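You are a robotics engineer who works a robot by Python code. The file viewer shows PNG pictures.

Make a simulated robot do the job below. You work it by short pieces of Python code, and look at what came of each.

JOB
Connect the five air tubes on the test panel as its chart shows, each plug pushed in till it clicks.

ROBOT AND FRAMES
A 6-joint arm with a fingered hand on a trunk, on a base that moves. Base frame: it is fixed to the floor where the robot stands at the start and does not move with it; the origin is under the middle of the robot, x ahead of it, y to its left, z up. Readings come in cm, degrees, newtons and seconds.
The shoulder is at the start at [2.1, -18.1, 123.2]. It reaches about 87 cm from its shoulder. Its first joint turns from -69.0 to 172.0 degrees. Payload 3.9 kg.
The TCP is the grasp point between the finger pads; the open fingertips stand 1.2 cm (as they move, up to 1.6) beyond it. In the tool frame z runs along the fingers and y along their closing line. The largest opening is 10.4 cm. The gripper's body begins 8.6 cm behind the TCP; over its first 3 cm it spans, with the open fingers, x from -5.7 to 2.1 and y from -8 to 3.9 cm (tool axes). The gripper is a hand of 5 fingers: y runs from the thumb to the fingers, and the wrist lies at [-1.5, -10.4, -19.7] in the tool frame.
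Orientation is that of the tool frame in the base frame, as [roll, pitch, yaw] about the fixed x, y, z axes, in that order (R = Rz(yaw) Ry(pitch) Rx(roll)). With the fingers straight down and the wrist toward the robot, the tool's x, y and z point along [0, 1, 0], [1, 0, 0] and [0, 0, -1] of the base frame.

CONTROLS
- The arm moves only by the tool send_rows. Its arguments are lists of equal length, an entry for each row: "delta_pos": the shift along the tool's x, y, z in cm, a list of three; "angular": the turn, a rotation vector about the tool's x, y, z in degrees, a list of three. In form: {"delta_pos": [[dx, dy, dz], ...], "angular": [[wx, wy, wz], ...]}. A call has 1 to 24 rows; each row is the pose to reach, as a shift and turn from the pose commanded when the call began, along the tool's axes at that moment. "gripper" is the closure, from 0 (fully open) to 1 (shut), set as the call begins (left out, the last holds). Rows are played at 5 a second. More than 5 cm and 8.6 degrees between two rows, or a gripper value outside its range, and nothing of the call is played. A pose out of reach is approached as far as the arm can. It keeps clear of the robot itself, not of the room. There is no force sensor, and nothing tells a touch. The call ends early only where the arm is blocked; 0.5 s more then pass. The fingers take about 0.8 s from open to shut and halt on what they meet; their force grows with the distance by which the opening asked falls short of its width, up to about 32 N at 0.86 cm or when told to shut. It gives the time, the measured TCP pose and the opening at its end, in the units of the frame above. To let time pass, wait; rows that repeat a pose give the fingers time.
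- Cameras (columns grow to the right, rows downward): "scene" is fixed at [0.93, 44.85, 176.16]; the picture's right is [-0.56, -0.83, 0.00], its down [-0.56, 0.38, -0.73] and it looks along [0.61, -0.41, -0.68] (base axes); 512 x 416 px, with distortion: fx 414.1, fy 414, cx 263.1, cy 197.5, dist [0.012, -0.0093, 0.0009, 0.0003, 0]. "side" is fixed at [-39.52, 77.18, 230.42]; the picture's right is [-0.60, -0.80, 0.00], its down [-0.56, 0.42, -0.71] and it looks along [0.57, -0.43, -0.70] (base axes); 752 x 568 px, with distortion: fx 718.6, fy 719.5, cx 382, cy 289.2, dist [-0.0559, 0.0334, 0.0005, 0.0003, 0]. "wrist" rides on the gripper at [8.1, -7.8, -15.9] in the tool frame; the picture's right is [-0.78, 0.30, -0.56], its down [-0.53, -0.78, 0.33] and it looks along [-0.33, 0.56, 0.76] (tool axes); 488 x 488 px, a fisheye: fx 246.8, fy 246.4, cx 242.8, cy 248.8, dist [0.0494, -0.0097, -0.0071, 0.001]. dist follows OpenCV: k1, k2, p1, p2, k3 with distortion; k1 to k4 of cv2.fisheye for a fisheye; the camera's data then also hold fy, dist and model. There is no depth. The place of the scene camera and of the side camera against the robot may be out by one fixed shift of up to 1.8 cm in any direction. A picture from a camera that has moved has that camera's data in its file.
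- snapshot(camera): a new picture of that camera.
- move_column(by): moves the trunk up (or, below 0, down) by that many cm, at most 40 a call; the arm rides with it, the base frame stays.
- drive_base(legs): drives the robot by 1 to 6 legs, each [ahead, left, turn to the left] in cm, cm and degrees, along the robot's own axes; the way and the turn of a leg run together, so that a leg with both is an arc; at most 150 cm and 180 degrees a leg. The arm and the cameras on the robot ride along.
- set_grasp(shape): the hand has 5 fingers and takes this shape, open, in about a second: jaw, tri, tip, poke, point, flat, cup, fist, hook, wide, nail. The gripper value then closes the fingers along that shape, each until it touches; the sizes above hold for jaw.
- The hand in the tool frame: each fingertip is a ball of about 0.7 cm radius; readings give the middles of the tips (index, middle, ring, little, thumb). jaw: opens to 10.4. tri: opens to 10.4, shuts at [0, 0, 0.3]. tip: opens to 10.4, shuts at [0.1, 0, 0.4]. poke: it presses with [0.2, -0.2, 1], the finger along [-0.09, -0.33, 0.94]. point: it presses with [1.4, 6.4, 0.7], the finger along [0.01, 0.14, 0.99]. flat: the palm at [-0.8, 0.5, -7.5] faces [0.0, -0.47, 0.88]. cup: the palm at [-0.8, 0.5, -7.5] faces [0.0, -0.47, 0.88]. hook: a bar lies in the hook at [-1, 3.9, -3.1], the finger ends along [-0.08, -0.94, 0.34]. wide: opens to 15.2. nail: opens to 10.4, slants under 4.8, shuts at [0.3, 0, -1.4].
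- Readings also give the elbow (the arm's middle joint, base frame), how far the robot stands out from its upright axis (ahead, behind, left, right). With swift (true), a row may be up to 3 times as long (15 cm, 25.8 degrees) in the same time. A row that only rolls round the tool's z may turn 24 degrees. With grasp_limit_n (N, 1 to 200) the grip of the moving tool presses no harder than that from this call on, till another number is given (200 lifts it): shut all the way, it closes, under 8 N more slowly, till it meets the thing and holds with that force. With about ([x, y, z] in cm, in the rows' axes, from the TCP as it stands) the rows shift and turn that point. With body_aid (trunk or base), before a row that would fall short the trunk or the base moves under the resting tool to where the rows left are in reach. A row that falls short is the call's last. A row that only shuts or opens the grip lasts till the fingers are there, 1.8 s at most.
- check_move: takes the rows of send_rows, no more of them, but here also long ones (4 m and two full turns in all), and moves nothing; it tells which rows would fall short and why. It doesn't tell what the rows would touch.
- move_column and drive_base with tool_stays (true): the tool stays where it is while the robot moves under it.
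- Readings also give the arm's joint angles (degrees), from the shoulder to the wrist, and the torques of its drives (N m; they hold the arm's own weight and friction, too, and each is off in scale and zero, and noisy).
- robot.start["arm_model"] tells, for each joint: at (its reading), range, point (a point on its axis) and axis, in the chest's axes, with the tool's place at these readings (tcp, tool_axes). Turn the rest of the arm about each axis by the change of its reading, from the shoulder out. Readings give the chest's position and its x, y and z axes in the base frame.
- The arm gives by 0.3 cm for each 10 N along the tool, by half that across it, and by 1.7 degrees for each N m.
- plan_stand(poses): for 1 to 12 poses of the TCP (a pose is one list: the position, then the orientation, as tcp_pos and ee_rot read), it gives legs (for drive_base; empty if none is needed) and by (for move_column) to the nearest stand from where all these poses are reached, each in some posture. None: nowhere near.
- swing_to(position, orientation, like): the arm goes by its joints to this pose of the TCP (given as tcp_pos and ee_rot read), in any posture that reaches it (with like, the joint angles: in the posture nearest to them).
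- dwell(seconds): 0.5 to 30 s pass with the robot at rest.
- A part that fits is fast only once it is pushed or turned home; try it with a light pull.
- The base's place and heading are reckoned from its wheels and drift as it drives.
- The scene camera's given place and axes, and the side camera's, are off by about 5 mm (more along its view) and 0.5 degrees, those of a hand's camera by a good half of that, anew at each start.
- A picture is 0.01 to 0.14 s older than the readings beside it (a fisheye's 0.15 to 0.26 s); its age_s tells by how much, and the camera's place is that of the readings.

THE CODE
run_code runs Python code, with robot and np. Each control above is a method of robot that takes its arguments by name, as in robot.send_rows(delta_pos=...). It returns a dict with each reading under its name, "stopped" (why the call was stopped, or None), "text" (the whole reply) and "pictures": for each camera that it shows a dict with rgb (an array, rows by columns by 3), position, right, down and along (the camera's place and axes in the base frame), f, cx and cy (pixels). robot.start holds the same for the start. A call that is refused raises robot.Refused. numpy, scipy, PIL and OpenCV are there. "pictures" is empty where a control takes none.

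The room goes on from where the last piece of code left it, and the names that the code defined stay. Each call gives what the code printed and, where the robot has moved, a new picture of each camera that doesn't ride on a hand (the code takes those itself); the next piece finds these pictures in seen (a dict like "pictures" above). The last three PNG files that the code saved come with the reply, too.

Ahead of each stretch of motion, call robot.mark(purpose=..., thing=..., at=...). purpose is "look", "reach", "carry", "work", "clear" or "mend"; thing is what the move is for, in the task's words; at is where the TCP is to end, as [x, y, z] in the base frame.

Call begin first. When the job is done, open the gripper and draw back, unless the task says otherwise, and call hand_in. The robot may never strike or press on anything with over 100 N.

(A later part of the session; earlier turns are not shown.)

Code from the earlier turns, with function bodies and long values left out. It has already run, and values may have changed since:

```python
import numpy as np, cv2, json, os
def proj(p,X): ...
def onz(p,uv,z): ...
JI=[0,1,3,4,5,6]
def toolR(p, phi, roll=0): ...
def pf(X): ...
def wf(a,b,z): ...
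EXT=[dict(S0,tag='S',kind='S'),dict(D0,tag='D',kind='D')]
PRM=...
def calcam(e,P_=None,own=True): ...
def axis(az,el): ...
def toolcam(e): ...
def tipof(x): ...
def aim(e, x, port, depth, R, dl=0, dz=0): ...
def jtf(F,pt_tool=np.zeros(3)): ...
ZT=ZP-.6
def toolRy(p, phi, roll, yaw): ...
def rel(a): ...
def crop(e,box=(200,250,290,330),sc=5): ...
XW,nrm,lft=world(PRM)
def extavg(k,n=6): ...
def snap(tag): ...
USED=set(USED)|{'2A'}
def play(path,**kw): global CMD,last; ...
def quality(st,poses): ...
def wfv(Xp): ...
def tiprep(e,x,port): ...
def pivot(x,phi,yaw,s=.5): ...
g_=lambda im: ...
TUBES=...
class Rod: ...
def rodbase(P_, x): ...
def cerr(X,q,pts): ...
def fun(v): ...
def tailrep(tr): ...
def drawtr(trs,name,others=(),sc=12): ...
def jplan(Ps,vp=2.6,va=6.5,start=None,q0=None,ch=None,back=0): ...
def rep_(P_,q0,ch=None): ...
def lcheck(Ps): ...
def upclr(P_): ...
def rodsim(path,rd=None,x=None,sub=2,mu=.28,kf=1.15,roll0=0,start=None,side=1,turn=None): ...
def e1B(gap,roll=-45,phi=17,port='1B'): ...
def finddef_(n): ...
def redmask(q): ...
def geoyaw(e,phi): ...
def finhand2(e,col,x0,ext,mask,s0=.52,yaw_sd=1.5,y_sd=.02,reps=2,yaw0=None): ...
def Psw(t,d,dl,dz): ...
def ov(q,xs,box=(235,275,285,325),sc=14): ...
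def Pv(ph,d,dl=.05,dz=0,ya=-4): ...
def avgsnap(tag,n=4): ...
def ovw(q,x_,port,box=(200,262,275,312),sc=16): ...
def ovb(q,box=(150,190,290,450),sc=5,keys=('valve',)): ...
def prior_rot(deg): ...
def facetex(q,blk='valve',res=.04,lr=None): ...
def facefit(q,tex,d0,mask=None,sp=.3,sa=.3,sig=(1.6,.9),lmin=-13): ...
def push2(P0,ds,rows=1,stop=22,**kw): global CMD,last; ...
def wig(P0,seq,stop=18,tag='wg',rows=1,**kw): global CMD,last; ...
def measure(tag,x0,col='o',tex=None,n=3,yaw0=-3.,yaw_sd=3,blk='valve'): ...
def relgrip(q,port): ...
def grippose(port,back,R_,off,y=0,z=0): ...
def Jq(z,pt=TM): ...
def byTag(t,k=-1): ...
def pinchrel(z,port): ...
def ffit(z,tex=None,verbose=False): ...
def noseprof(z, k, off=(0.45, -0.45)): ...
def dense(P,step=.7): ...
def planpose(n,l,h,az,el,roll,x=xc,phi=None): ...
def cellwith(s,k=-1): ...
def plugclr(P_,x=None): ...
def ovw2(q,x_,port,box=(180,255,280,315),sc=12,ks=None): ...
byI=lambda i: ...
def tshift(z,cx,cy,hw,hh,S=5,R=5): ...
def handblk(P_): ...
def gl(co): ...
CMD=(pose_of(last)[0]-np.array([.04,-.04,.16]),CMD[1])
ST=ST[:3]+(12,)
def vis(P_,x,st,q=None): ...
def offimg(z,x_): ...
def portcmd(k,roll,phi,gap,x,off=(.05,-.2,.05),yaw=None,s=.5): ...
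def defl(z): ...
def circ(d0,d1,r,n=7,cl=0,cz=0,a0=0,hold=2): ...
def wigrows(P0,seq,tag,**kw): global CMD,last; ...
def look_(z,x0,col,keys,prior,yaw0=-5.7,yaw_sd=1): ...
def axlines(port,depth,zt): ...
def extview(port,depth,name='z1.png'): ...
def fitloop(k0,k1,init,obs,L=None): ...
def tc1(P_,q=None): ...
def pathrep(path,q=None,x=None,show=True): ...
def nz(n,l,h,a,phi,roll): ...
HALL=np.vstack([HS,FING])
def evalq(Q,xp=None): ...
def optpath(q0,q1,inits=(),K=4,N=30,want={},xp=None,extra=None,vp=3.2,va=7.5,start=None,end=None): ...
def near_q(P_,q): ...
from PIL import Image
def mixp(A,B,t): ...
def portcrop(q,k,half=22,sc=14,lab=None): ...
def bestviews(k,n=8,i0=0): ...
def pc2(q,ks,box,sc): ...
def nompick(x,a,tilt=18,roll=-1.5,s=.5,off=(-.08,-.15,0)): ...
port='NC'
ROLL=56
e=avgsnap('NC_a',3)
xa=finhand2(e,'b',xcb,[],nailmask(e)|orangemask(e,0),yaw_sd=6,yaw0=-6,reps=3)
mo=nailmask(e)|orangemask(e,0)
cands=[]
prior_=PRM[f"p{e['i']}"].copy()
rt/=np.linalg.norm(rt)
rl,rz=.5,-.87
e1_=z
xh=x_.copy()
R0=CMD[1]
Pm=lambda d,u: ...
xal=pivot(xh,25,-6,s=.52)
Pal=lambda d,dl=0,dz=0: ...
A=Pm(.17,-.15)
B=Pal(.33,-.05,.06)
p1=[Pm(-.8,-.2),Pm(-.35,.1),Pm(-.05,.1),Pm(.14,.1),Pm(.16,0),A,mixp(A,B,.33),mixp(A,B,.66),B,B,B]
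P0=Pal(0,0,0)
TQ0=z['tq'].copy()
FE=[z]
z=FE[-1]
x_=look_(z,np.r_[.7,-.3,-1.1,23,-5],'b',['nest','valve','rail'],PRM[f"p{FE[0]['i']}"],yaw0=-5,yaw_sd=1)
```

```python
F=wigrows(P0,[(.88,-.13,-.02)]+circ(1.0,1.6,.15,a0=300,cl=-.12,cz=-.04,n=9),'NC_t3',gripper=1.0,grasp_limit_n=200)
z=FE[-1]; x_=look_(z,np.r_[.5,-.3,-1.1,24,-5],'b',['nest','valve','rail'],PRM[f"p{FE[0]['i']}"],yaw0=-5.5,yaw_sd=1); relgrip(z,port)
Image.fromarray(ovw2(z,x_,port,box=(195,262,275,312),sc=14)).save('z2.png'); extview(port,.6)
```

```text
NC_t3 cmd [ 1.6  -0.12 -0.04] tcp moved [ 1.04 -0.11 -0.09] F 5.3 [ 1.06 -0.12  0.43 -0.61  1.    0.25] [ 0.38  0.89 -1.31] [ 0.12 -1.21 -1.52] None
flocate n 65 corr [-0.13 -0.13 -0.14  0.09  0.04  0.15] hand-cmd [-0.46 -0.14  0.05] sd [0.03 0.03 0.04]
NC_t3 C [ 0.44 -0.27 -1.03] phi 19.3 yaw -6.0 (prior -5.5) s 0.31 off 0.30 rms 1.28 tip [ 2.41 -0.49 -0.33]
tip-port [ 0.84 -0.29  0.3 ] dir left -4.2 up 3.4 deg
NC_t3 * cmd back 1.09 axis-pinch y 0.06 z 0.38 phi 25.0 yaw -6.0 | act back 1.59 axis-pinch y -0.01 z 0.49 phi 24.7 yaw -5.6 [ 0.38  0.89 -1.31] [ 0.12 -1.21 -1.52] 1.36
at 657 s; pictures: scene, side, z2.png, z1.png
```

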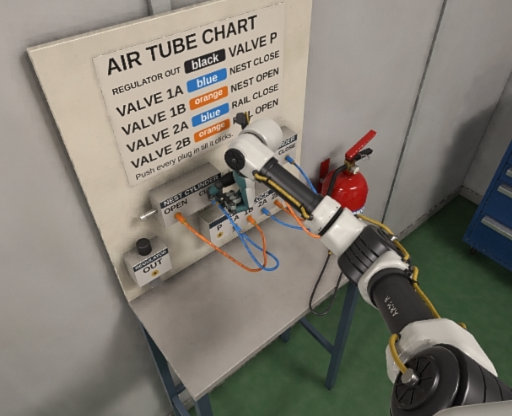

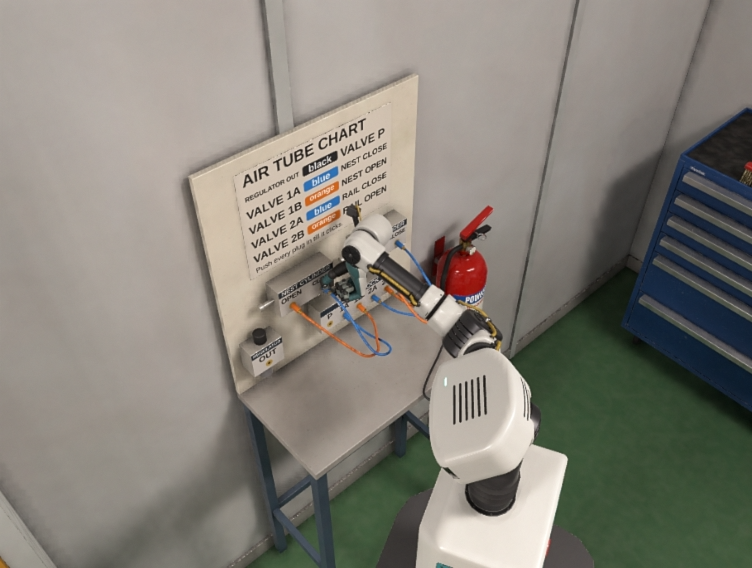

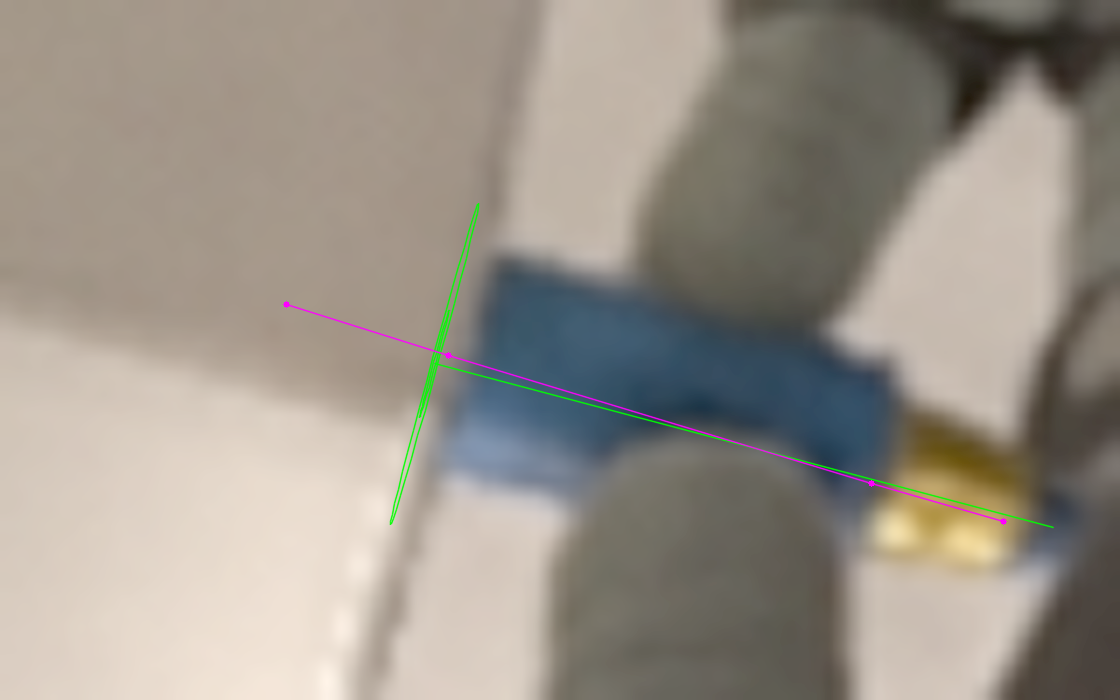

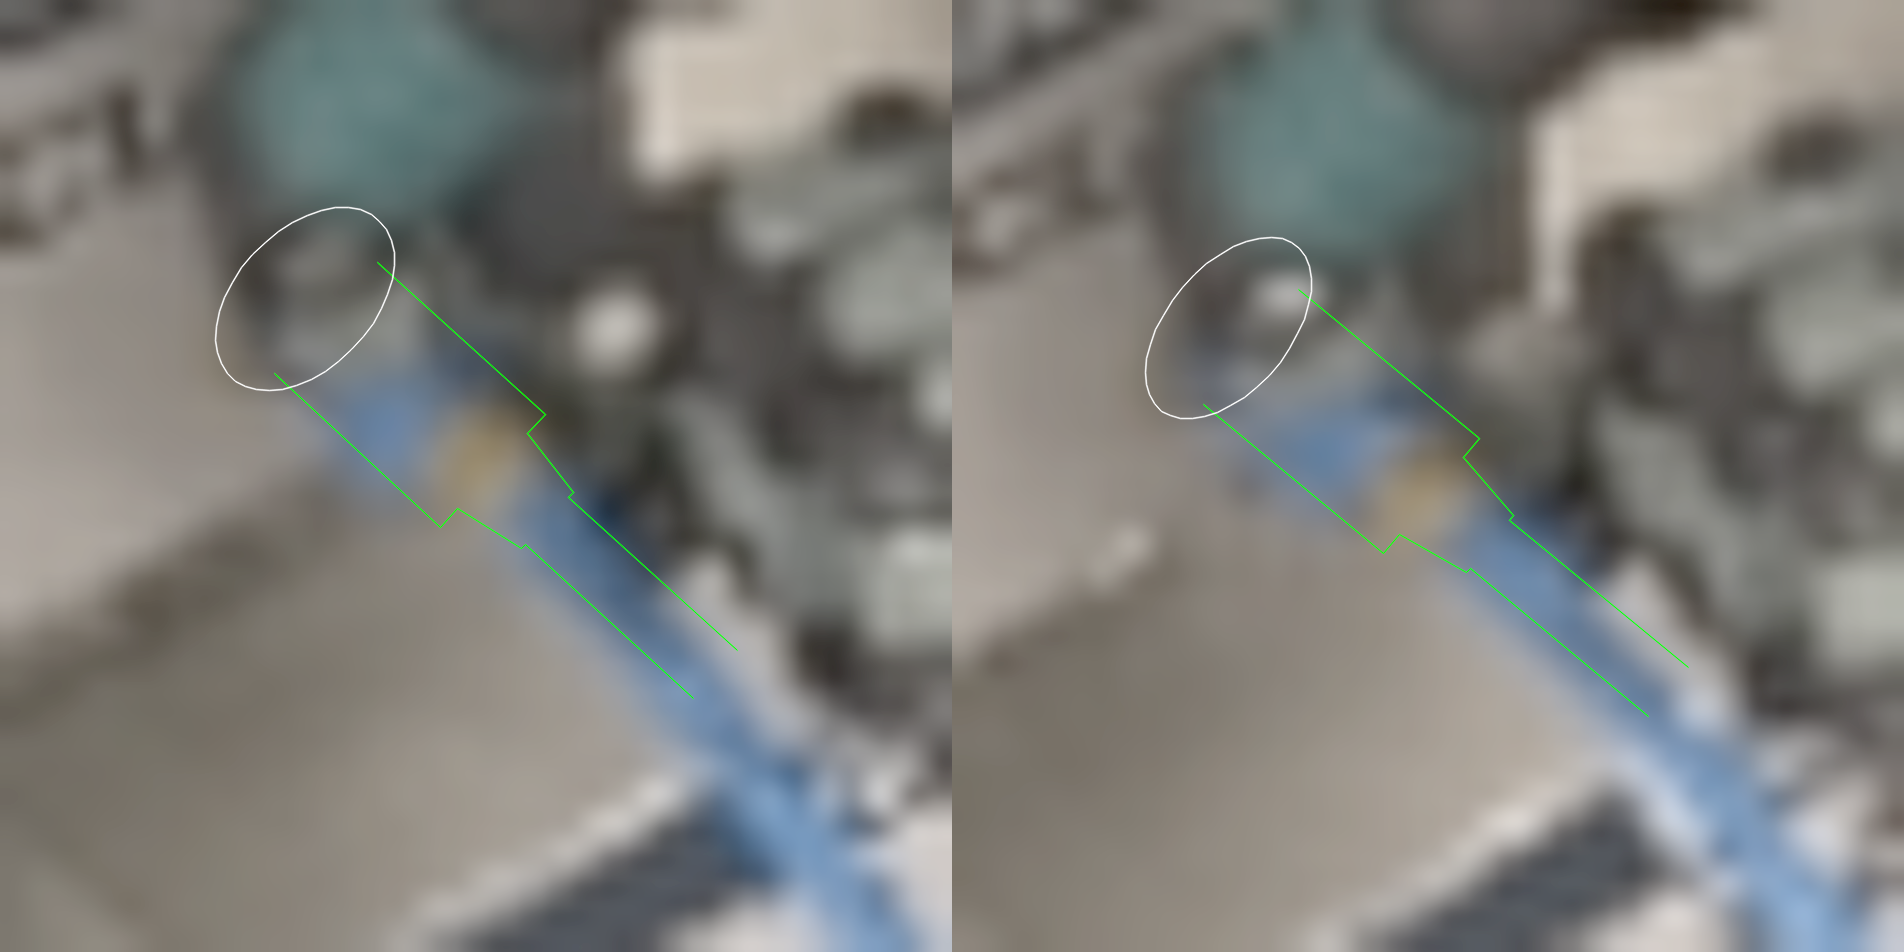

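```python
F=wigrows(P0,circ(1.8,2.25,.15,a0=150,cl=-.13,cz=0,n=8),'NC_t4')
z4=FE[-1]; x4=look_(z4,x_,'b',['nest','valve','rail'],PRM[f"p{FE[0]['i']}"],yaw0=-5.5,yaw_sd=1); relgrip(z4,port)
d0=2.25-(F+2)*.058; print('free at',d0)
F=wigrows(P0,[(d0+.4,-.13,0),(d0,-.13,0),(d0-.3,-.14,0)]+[(d0-.42,-.14,0)]*3,'NC_pull')
z=avgsnap('NC_pull2',4); x_=look_(z,x_,'b',['nest','valve','rail'],PRM[f"p{FE[0]['i']}"],yaw0=-5.5,yaw_sd=1); relgrip(z,port)
print({k:noseprof(z,k) for k in ('NC','NO','RO','1A','1B','2A')})
Image.fromarray(np.vstack([ovw2(z4,x4,port,box=(195,262,275,312),sc=14),g_(crop(z,(195,262,275,312),14))])).save('z2.png')
```

```text
NC_t4 cmd [ 2.25 -0.13  0.  ] tcp moved [ 1.19 -0.15 -0.13] F 14.5 [ 2.99 -1.29 -0.06 -1.07  2.77  0.32] [ 0.29  0.9  -1.24] [-0.11 -1.23 -1.44] None
flocate n 66 corr [-0.01 -0.13 -0.08  0.14  0.1   0.14] hand-cmd [-0.86 -0.18  0.04] sd [0.03 0.03 0.04]
NC_t4 C [ 0.28 -0.28 -1.1 ] phi 21.3 yaw -5.9 (prior -5.5) s 0.28 off 0.15 rms 1.26 tip [ 2.23 -0.49 -0.34]
tip-port [ 0.93 -0.28  0.3 ] dir left -2.8 up 2.1 deg
NC_t4 * cmd back 0.44 axis-pinch y 0.09 z 0.41 phi 25.0 yaw -6.0 | act back 1.45 axis-pinch y 0.01 z 0.41 phi 24.7 yaw -5.8 [ 0.29  0.9  -1.24] [-0.11 -1.23 -1.44] 3.13
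free at 1.292338081655076
NC_pull cmd [ 0.87 -0.14  0.  ] tcp moved [ 0.85 -0.01 -0.04] F -8.7 [-3.2  -0.36 -0.01  0.63 -1.61 -0.08] [ 0.28  0.83 -1.13] [ 0.17 -1.18 -1.48] None
flocate n 74 corr [ 0.02 -0.13 -0.21  0.19  0.05  0.14] hand-cmd [ 0.23 -0.01  0.01] sd [0.03 0.03 0.04]
NC_pull2 C [ 0.48 -0.28 -1.03] phi 14.8 yaw -4.9 (prior -5.5) s 0.33 off 0.20 rms 1.30 tip [ 2.51 -0.46 -0.5 ]
tip-port [ 0.82 -0.36  0.38] dir left -8.6 up 5.1 deg
NC_pull2 * cmd back 1.82 axis-pinch y 0.08 z 0.42 phi 25.0 yaw -6.0 | act back 1.61 axis-pinch y 0.06 z 0.29 phi 24.8 yaw -5.6 [ 0.28  0.83 -1.13] [ 0.17 -1.18 -1.48] -1.25
{'NC': [0.16, 0.2, 0.2], 'NO': [0.12, 0.2, 0.24], 'RO': [0.18, 0.18, 0.18], '1A': [0.12, 0.12, 0.14], '1B': [0.12, 0.12, 0.14], '2A': [0.54, 0.54, 0.56]}
at 660 s; pictures: scene, side, z2.png
```

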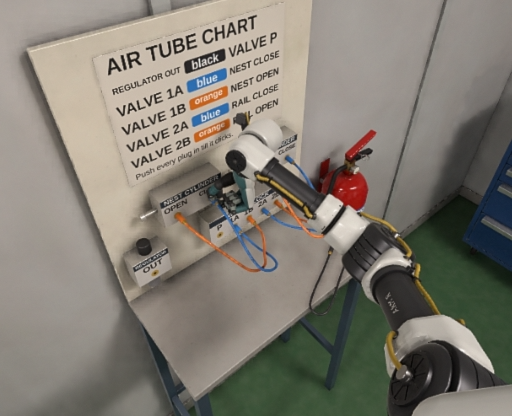

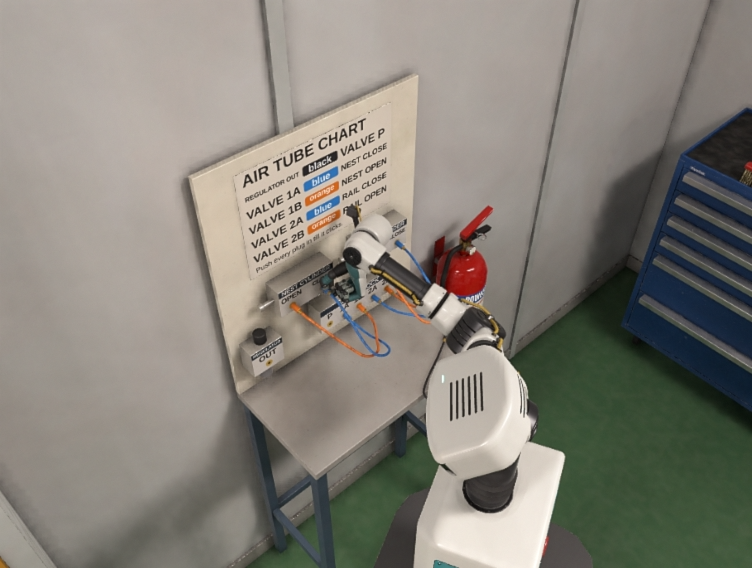

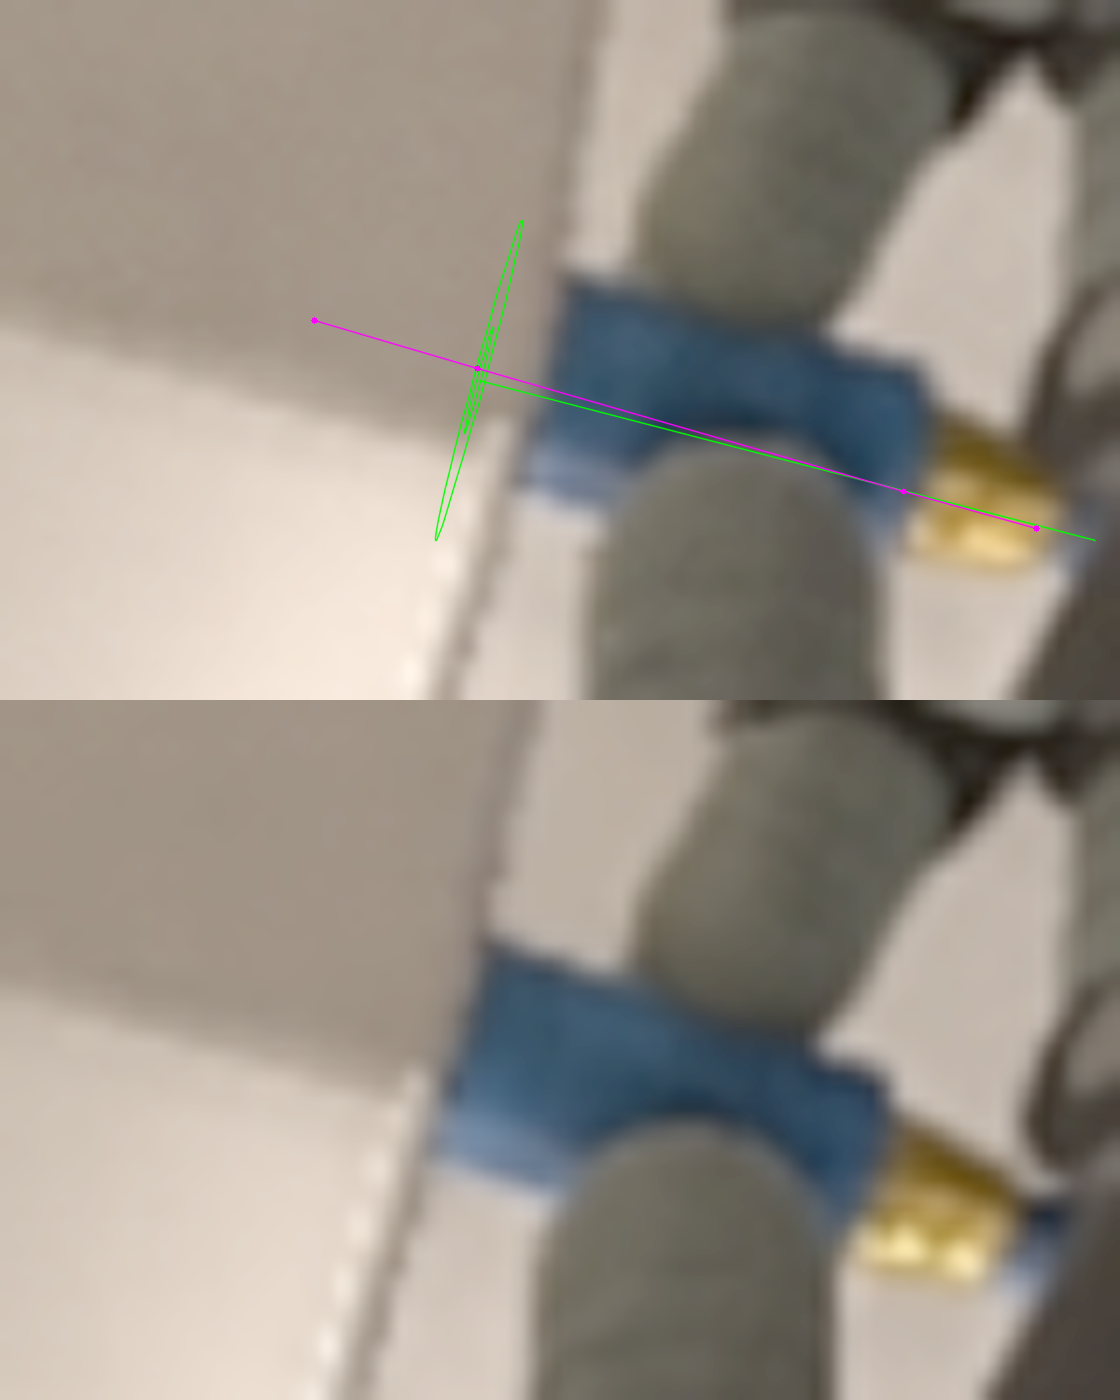

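```python
USED.add('NC'); EX=[extavg(k,8) for k in 'SD']
def gridcrop(q,box,sc,step=10,tubes=()):
    im=g_(crop(q,box,sc)).copy()
    for u in range((box[0]//step+1)*step,box[2],step):
        for v in range((box[1]//step+1)*step,box[3],step):
            c_=(int((u-box[0]+.5)*sc),int((v-box[1]+.5)*sc)); cv2.circle(im,c_,1,(0,0,0),-1)
            if u%(2*step)==0 and v%(2*step)==0: cv2.putText(im,f'{u},{v}',(c_[0]+3,c_[1]-3),0,.35,(0,0,0),1)
    for T in tubes: cv2.polylines(im,[((proj(calcam(q),wfv(T))-box[:2]+.5)*sc).astype(np.int32)],False,(0,255,0),1,cv2.LINE_AA)
    return im
Image.fromarray(np.hstack([gridcrop(EX[0],(170,190,300,290),7,tubes=TUBES.values()),gridcrop(EX[1],(282,280,412,380),7,tubes=TUBES.values())])).save('z1.png')
ea=byTag('NC_a'); Image.fromarray(gridcrop(ea,(330,50,460,220),7,tubes=TUBES.values())).save('z2.png')
for k,T in TUBES.items(): print(k,(T[::6]-[0,0,ZT]).round(1).tolist())
print({k:(pf(v)-[0,0,ZT]).round(1).tolist() for k,v in XW.items()})
```

```text
o1 [[-3.0, -19.2, 11.3], [-7.6, -19.1, 11.2], [-11.9, -19.8, 10.5], [-16.4, -20.5, 10.7], [-20.9, -20.4, 12.6], [-21.9, -19.2, 15.8], [-18.8, -17.3, 19.2], [-14.8, -15.6, 21.9], [-10.9, -14.5, 23.7], [-6.9, -13.9, 24.8]]
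b1 [[-3.0, -14.4, 11.3], [-7.7, -15.1, 11.1], [-11.6, -16.9, 10.6], [-15.6, -19.2, 10.7], [-20.0, -21.6, 12.0], [-22.0, -23.3, 14.8], [-19.4, -24.0, 18.6], [-15.1, -23.8, 21.7], [-11.1, -23.2, 23.6], [-7.0, -22.6, 24.7]]
o2 [[-3.1, -9.7, 11.3], [-7.1, -8.5, 11.5], [-10.9, -6.3, 12.1], [-14.1, -3.8, 13.3], [-16.7, -1.4, 15.6], [-18.8, 1.9, 16.6], [-16.0, 4.9, 17.7], [-12.8, 7.1, 20.0], [-10.1, 8.6, 22.7], [-6.5, 9.8, 24.7]]
{'P': [0.1, -0.1, 11.3], '1A': [0.1, -4.9, 11.3], '1B': [0.1, -9.7, 11.3], '2A': [0.1, -14.5, 11.3], '2B': [0.1, -19.3, 11.3], 'RC': [0.1, -22.8, 25.3], 'RO': [0.1, -13.7, 25.3], 'NC': [0.1, 1.2, 25.3], 'NO': [0.1, 10.2, 25.3], 'OUT': [0.1, 18.7, 11.3]}
at 660 s; pictures: z1.png, z2.png
```

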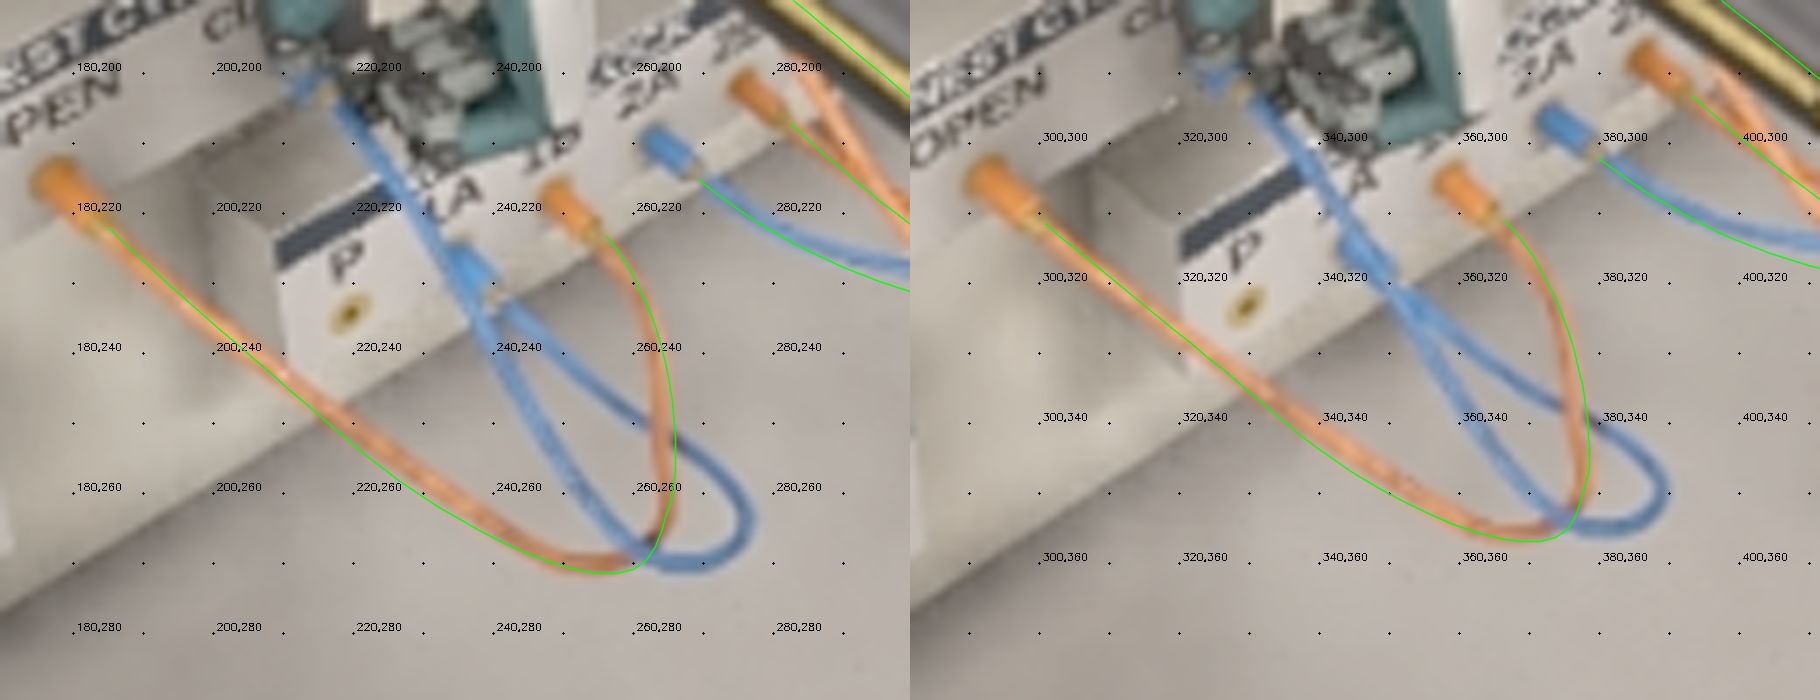

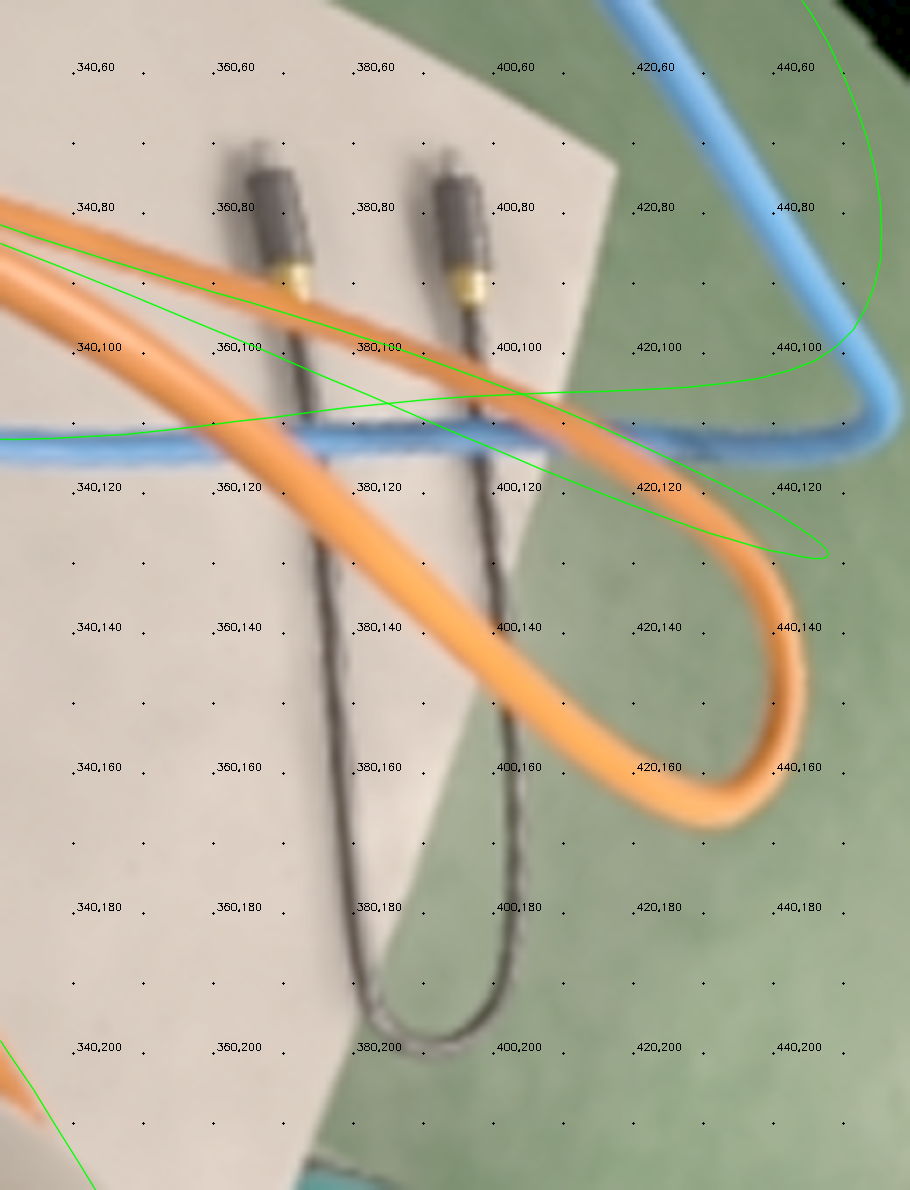

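```python
print(finddef_('extavg')); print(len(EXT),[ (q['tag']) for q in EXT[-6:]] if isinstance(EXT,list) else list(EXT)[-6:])
cw=calcam(ea); px7=lambda x,y:(330+x/7-.5,50+y/7-.5)
BK=[(262,175),(292,290),(308,420),(325,600),(340,800),(355,940),(372,1015),(400,1040),(435,1049),(475,1035),(503,990),(515,900),(513,750),(497,600),(478,420),(467,300),(453,178)]
BKP=np.array([pf(np.ravel(onz(cw,np.array(px7(*u)),ZT+(.6 if i in (0,16) else .28))))-[0,0,ZT] for i,u in enumerate(BK)]); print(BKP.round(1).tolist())
for u in ((615,168),(545,470),(470,720),(380,970),(300,1180)): print('edge',(pf(np.ravel(onz(cw,np.array(px7(*u)),ZT)))-[0,0,ZT]).round(1))
```

```text
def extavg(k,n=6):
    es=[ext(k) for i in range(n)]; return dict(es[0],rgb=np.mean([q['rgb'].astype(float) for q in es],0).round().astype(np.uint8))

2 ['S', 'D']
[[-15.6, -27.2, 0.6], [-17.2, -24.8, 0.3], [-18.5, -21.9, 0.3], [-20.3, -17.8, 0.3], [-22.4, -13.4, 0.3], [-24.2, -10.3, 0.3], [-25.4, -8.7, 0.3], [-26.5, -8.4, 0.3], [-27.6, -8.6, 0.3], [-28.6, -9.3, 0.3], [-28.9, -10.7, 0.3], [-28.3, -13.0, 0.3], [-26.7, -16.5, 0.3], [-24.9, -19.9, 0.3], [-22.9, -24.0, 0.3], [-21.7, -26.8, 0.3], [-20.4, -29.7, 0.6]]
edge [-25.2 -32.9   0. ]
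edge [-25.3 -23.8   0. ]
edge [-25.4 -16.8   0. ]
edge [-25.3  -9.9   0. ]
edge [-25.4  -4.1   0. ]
at 660 s; pictures: none, as the robot has not moved
```

```python
h2=lambda L:[(x/2-.25,y/2-.25) for x,y in L]; e1A=byTag('1A_a')
def ini(k): return (TUBES[k][np.linspace(0,len(TUBES[k])-1,9).astype(int)[1:-1]]-[0,0,ZT])
o1n=fitloop('2B','RO',ini('o1'),[(ea,[px7(*u) for u in ((100,330),(280,470),(450,640),(600,760),(710,805),(785,720),(760,580),(620,460),(450,375),(200,280))]),(e1A,h2([(575,245),(640,290),(700,355),(750,420),(793,473),(735,472)])),(EX[0],[(285,203),(305,229),(315,236),(323,231),(305,220)])])
b1n=fitloop('2A','RC',ini('b1'),[(ea,[px7(*u) for u in ((50,447),(300,443),(550,438),(780,450),(870,430),(885,400),(800,260),(700,110),(630,10))]),(e1A,h2([(555,272),(620,305),(680,355),(740,420),(752,460)])),(EX[0],[(275,219),(286,224.5),(297,227.5),(312,232),(330,234.5),(335,228),(325,203),(305,175)])])
sS=lambda L:[(170+x/7-.5,190+y/7-.5) for x,y in L]; sD=lambda L:[(282+(x-910)/7-.5,280+y/7-.5) for x,y in L]
print(pf(calcam(z)['position']))
b2n=fitloop('1A','NC',[[-8,-4.9,10.8],[-14,-4.5,10.2],[-19.5,-3.5,11.5],[-21.5,-1.5,15],[-18.5,0,19],[-13.5,.8,22],[-8,1.2,24.3]],[(EX[0],sS([(530,328),(600,385),(680,440),(735,490),(745,530),(700,565),(640,550),(570,470),(500,350),(430,240),(360,135)])),(EX[1],sD([(1430,320),(1500,370),(1590,420),(1650,465),(1660,500),(1620,527),(1560,515),(1490,430),(1430,330),(1350,230),(1280,135)])),(z,[(0,0)][:0]+[tuple(u) for u in h2([(545,372),(580,392),(610,410)])])][:2])
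TUBES.update(o1=o1n,b1=b1n,b2=b2n)
Image.fromarray(np.hstack([gridcrop(EX[0],(170,150,370,330),4,20,tubes=list(TUBES.values())+[BKP+[0,0,ZT]]),gridcrop(ea,(260,10,460,190),4,20,tubes=TUBES.values())])).save('z1.png')
Image.fromarray(z['rgb']).resize((976,976),Image.LANCZOS).save('w.png')
```

```text
len 41.0 res 1.8
[[-3.1, -19.3, 11.3], [-6.4, -19.1, 11.8], [-9.7, -18.8, 12.8], [-13.0, -18.8, 13.9], [-16.2, -18.7, 14.9], [-19.0, -17.9, 16.8], [-20.6, -15.2, 17.8], [-18.7, -13.2, 18.6], [-14.8, -12.8, 20.3], [-11.5, -12.8, 22.1], [-8.7, -13.1, 23.7], [-5.7, -13.5, 24.9]]
len 42.5 res 2.2
[[-3.1, -14.5, 11.3], [-6.6, -14.8, 11.4], [-10.0, -15.6, 11.9], [-13.2, -17.1, 12.3], [-16.7, -18.8, 12.3], [-19.5, -20.1, 13.4], [-20.8, -20.4, 16.7], [-19.3, -20.4, 19.5], [-15.8, -20.4, 21.4], [-12.3, -20.7, 22.8], [-9.2, -21.5, 24.1], [-5.9, -22.4, 25.0]]
[  0.4   -8.55 127.32]
len 42.8 res 0.7
[[-3.1, -4.9, 11.3], [-6.6, -4.6, 11.3], [-10.2, -5.0, 11.5], [-13.7, -5.1, 12.2], [-16.9, -4.2, 13.5], [-19.3, -2.2, 15.2], [-20.1, 0.7, 17.2], [-18.9, 2.8, 19.6], [-16.3, 3.2, 22.1], [-12.8, 2.8, 23.9], [-9.3, 2.5, 24.6], [-5.8, 2.0, 24.9]]
at 660 s; pictures: z1.png, w.png
```

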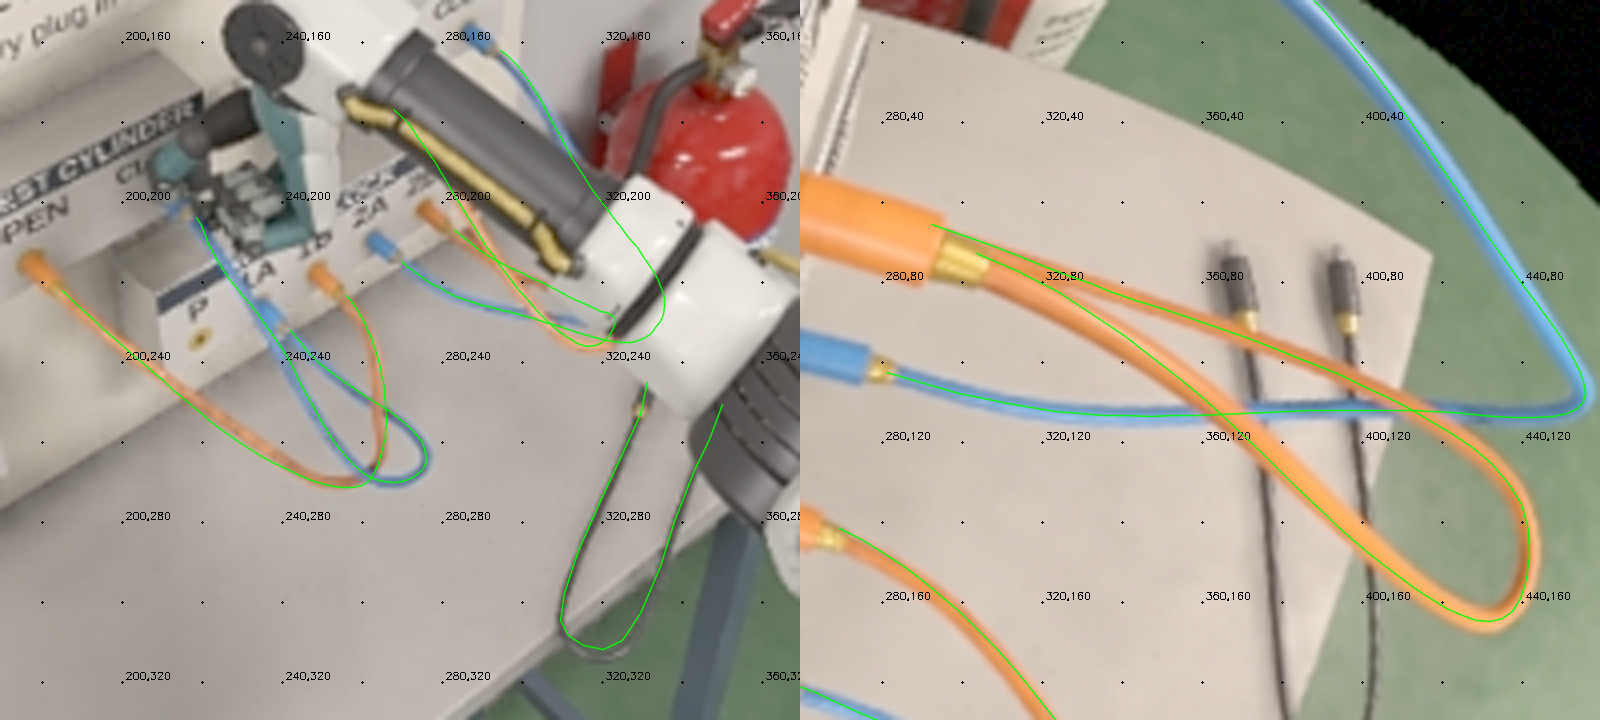

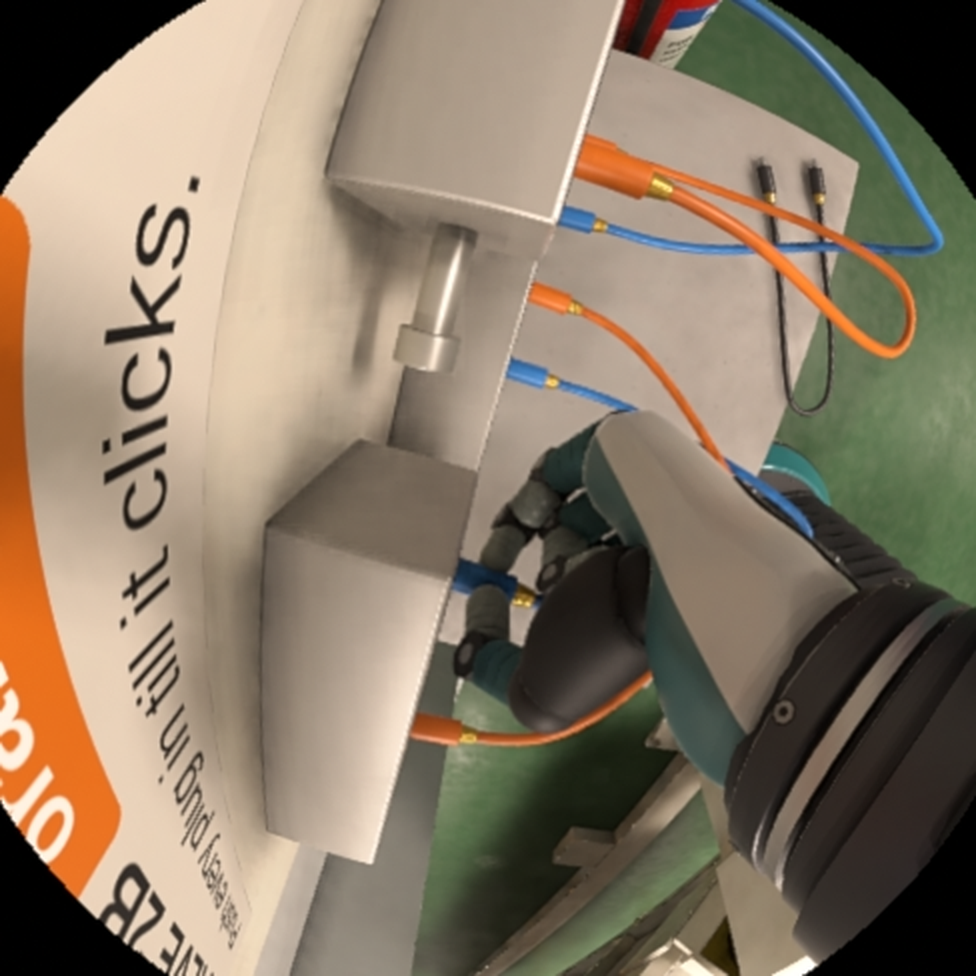

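```python
def tri2(obs):
    A=np.zeros((3,3)); b=np.zeros(3)
    for q,uv in obs:
        cam=calcam(q); d=np.ravel(onz(cam,np.array(uv,float),ZT))-cam['position']; d/=np.linalg.norm(d); M=np.eye(3)-np.outer(d,d); A+=M; b+=M@cam['position']
    X=np.linalg.solve(A,b); return pf(X)-[0,0,ZT]
print('apex',tri2([(ea,px7(435,1049)),(EX[0],(170+600/4-.5,150+658/4-.5))]).round(1))
Image.fromarray(np.hstack([gridcrop(EX[0],(295,270,345,325),14,5,tubes=[BKP+[0,0,ZT]]),])).save('z1.png')
print(HALL.round(1).tolist())
HK=np.array([.3,-.1,-2.3])
def bz(n,l,h,a,phi,roll):
    R_=toolR(axis(rel(a),0),phi,roll); return wf(n,l,ZT+h)-R_@HK,R_
def rp(P_):
    sc,qq=quality(ST,[P_]); o,_,_=evalq(qq); return sc.round(0),qq[0].round(0)[JI],{k:round(float(v[0]),1) for k,v in o.items()}
for a in (15,30):
  for phi in (-25,0,15):
    for roll in (0,-25): print(a,phi,roll,*rp(bz(-27.8,-9,-.4,a,phi,roll)))
for a in (90,105,120): print('end',a,*rp(bz(-23,9,1.7,a,15,0)))
for a in (40,70,100):
    for roll in (0,-30,30): print('top',a,roll,*rp(bz(-10,19,23,a,10,roll)))
```

```text
apex [-28.3  -8.9  -0.5]
[[8.4, -8.3, -16.6, 1.3], [4.0, -8.3, -16.7, 1.0], [-1.5, -7.1, -15.3, 3.6], [-1.5, -4.5, -12.0, 3.8], [-3.3, -1.0, -10.3, 2.5], [0.0, -1.0, -10.3, 2.4], [0.8, 2.0, -8.0, 1.5], [-1.7, 2.0, -8.0, 1.7], [-4.5, 1.0, -8.5, 1.4], [0.0, -3.8, -6.8, 1.9], [0.2, -4.2, -4.2, 1.1], [0.3, -4.3, -1.9, 1.0], [0.3, 3.7, -2.3, 0.8], [0.5, 4.5, -4.6, 1.0], [-1.0, 0.3, -2.9, 0.8], [-1.1, 3.6, -3.9, 1.0], [-2.7, 0.3, -3.7, 0.8], [-2.9, 3.5, -4.6, 1.0], [-4.0, 0.5, -4.8, 0.8], [-4.4, 2.9, -5.4, 0.9], [-2.5, -0.7, -5.5, 0.7], [-3.6, -0.8, -6.2, 0.7], [0.3, -1.2, -1.5, 0.7], [0.3, -2.2, -1.6, 0.8], [0.3, -3.2, -1.8, 0.8], [0.4, 0.8, -1.4, 0.7], [0.4, 2.2, -1.8, 0.8]]
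15 -25 0 [10.] [  -7.   33.   83.   -1. -105.   89.] {'tubeH': 3.4, 'tubeA': -0.7, 'blk': 14.1, 'cam': 7.0, 'bench': 0.1, 'arm': 7.7, 'smin': 7.7, 'marg': 10.3, 'self': 12.1, 'body': 14.3}
15 -25 -25 [7.] [  -2.   22.   69.  -35. -103.   95.] {'tubeH': 8.1, 'tubeA': 5.8, 'blk': 17.3, 'cam': 2.5, 'bench': 0.5, 'arm': 1.4, 'smin': 9.1, 'marg': 12.3, 'self': 12.7, 'body': 8.3}
15 0 0 [28.] [-25.  40.  99.   3. -86. 115.] {'tubeH': 2.3, 'tubeA': 6.2, 'blk': 18.2, 'cam': 11.6, 'bench': 0.4, 'arm': 12.0, 'smin': 7.1, 'marg': 29.3, 'self': 14.2, 'body': 17.9}
15 0 -25 [27.] [-17.  24.  85. -36. -88. 113.] {'tubeH': 8.6, 'tubeA': 10.2, 'blk': 21.5, 'cam': 6.7, 'bench': 0.7, 'arm': 7.9, 'smin': 9.7, 'marg': 27.4, 'self': 14.1, 'body': 9.5}
15 15 0 [30.] [-34.  41. 101.  -5. -71. 131.] {'tubeH': 4.3, 'tubeA': 10.4, 'blk': 21.9, 'cam': 13.3, 'bench': 0.4, 'arm': 14.0, 'smin': 7.4, 'marg': 31.5, 'self': 15.2, 'body': 18.5}
15 15 -25 [34.] [-25.  25.  88. -42. -76. 128.] {'tubeH': 9.9, 'tubeA': 13.8, 'blk': 24.2, 'cam': 8.4, 'bench': 0.7, 'arm': 10.9, 'smin': 9.3, 'marg': 39.1, 'self': 15.1, 'body': 10.3}
30 -25 0 [18.] [-13.  33.  89.  -6. -97.  80.] {'tubeH': 5.1, 'tubeA': 2.3, 'blk': 18.1, 'cam': 7.0, 'bench': -0.5, 'arm': 8.3, 'smin': 7.9, 'marg': 18.3, 'self': 11.3, 'body': 14.5}
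30 -25 -25 [21.] [-11.  22.  78. -40. -93.  90.] {'tubeH': 9.7, 'tubeA': 8.9, 'blk': 21.5, 'cam': 2.5, 'bench': 0.1, 'arm': 4.9, 'smin': 9.7, 'marg': 22.3, 'self': 12.3, 'body': 8.5}
30 0 0 [27.] [-32.  44. 101.   1. -74. 108.] {'tubeH': 4.5, 'tubeA': 8.5, 'blk': 21.2, 'cam': 11.6, 'bench': -0.5, 'arm': 13.6, 'smin': 6.8, 'marg': 33.6, 'self': 13.7, 'body': 19.6}
30 0 -25 [36.] [-26.  27.  89. -39. -75. 112.] {'tubeH': 11.1, 'tubeA': 13.1, 'blk': 22.9, 'cam': 7.0, 'bench': 0.1, 'arm': 11.2, 'smin': 9.4, 'marg': 39.9, 'self': 14.0, 'body': 11.1}
30 15 0 [24.] [-42.  47. 102.  -7. -58. 128.] {'tubeH': 6.6, 'tubeA': 12.4, 'blk': 23.4, 'cam': 13.6, 'bench': -0.5, 'arm': 15.3, 'smin': 6.9, 'marg': 24.1, 'self': 15.1, 'body': 21.0}
30 15 -25 [33.] [-33.  30.  90. -45. -62. 131.] {'tubeH': 12.4, 'tubeA': 16.3, 'blk': 23.4, 'cam': 9.8, 'bench': 0.1, 'arm': 13.7, 'smin': 8.1, 'marg': 32.8, 'self': 15.2, 'body': 12.8}
end 90 [31.] [-27.  39. 107.  17. -41.  52.] {'tubeH': 6.9, 'tubeA': 7.3, 'blk': 19.1, 'cam': 16.6, 'bench': -0.5, 'arm': 14.4, 'smin': 7.7, 'marg': 36.7, 'self': 8.6, 'body': 17.2}
end 105 [25.] [-27.  45. 106.  37. -36.  31.] {'tubeH': 5.3, 'tubeA': 5.3, 'blk': 17.9, 'cam': 17.0, 'bench': -0.5, 'arm': 13.7, 'smin': 6.2, 'marg': 38.0, 'self': 6.7, 'body': 20.3}
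end 120 [21.] [-24.  51. 103.  60. -37.   5.] {'tubeH': 3.4, 'tubeA': 3.2, 'blk': 17.1, 'cam': 17.1, 'bench': -0.5, 'arm': 12.8, 'smin': 5.3, 'marg': 40.8, 'self': 5.4, 'body': 22.5}
top 40 0 [12.] [  28.    8.   97.  -27. -103.   66.] {'tubeH': 4.0, 'tubeA': 19.0, 'blk': 5.1, 'cam': 13.8, 'bench': 20.7, 'arm': 18.8, 'smin': 10.0, 'marg': 11.6, 'self': 10.0, 'body': 5.9}
top 40 -30 [2.] [ 19.  -1.  92. -61. -79.  71.] {'tubeH': 5.5, 'tubeA': 21.9, 'blk': 6.6, 'cam': 19.3, 'bench': 18.9, 'arm': 19.5, 'smin': 9.9, 'marg': 22.3, 'self': 10.5, 'body': -0.4}
top 40 30 [-50.] [  34.   22.   94.   17. -116.   80.] {'tubeH': 3.1, 'tubeA': 13.9, 'blk': 4.4, 'cam': 7.8, 'bench': 19.8, 'arm': 12.4, 'smin': 7.7, 'marg': -1.0, 'self': 11.4, 'body': 12.9}
top 70 0 [19.] [ 22.  18. 107.  -2. -96.  47.] {'tubeH': 2.9, 'tubeA': 16.5, 'blk': 4.9, 'cam': 18.4, 'bench': 20.7, 'arm': 17.8, 'smin': 8.1, 'marg': 18.7, 'self': 8.1, 'body': 7.9}
top 70 -30 [8.] [  8.  10. 109. -32. -63.  51.] {'tubeH': 4.1, 'tubeA': 17.6, 'blk': 6.1, 'cam': 24.9, 'bench': 18.9, 'arm': 21.1, 'smin': 8.5, 'marg': 32.8, 'self': 8.5, 'body': 1.6}
top 70 30 [-1.] [  35.   25.   91.   25. -116.   52.] {'tubeH': 2.0, 'tubeA': 12.8, 'blk': 3.6, 'cam': 10.2, 'bench': 19.6, 'arm': 10.8, 'smin': 7.5, 'marg': -0.6, 'self': 8.7, 'body': 14.4}
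top 100 0 [28.] [ 18.  33. 109.  28. -87.  29.] {'tubeH': 3.3, 'tubeA': 13.4, 'blk': 3.8, 'cam': 20.2, 'bench': 20.7, 'arm': 15.2, 'smin': 7.0, 'marg': 28.0, 'self': 6.6, 'body': 14.5}
top 100 -30 [29.] [ -1.  33. 115.   7. -47.  38.] {'tubeH': 3.7, 'tubeA': 10.6, 'blk': 4.6, 'cam': 24.0, 'bench': 18.9, 'arm': 18.4, 'smin': 7.7, 'marg': 29.1, 'self': 7.3, 'body': 14.3}
top 100 30 [-0.] [  39.   25.   84.   30. -115.   22.] {'tubeH': 2.6, 'tubeA': 12.5, 'blk': 2.5, 'cam': 12.7, 'bench': 19.6, 'arm': 8.5, 'smin': 7.5, 'marg': -0.3, 'self': 6.1, 'body': 15.5}
at 660 s; pictures: z1.png
```

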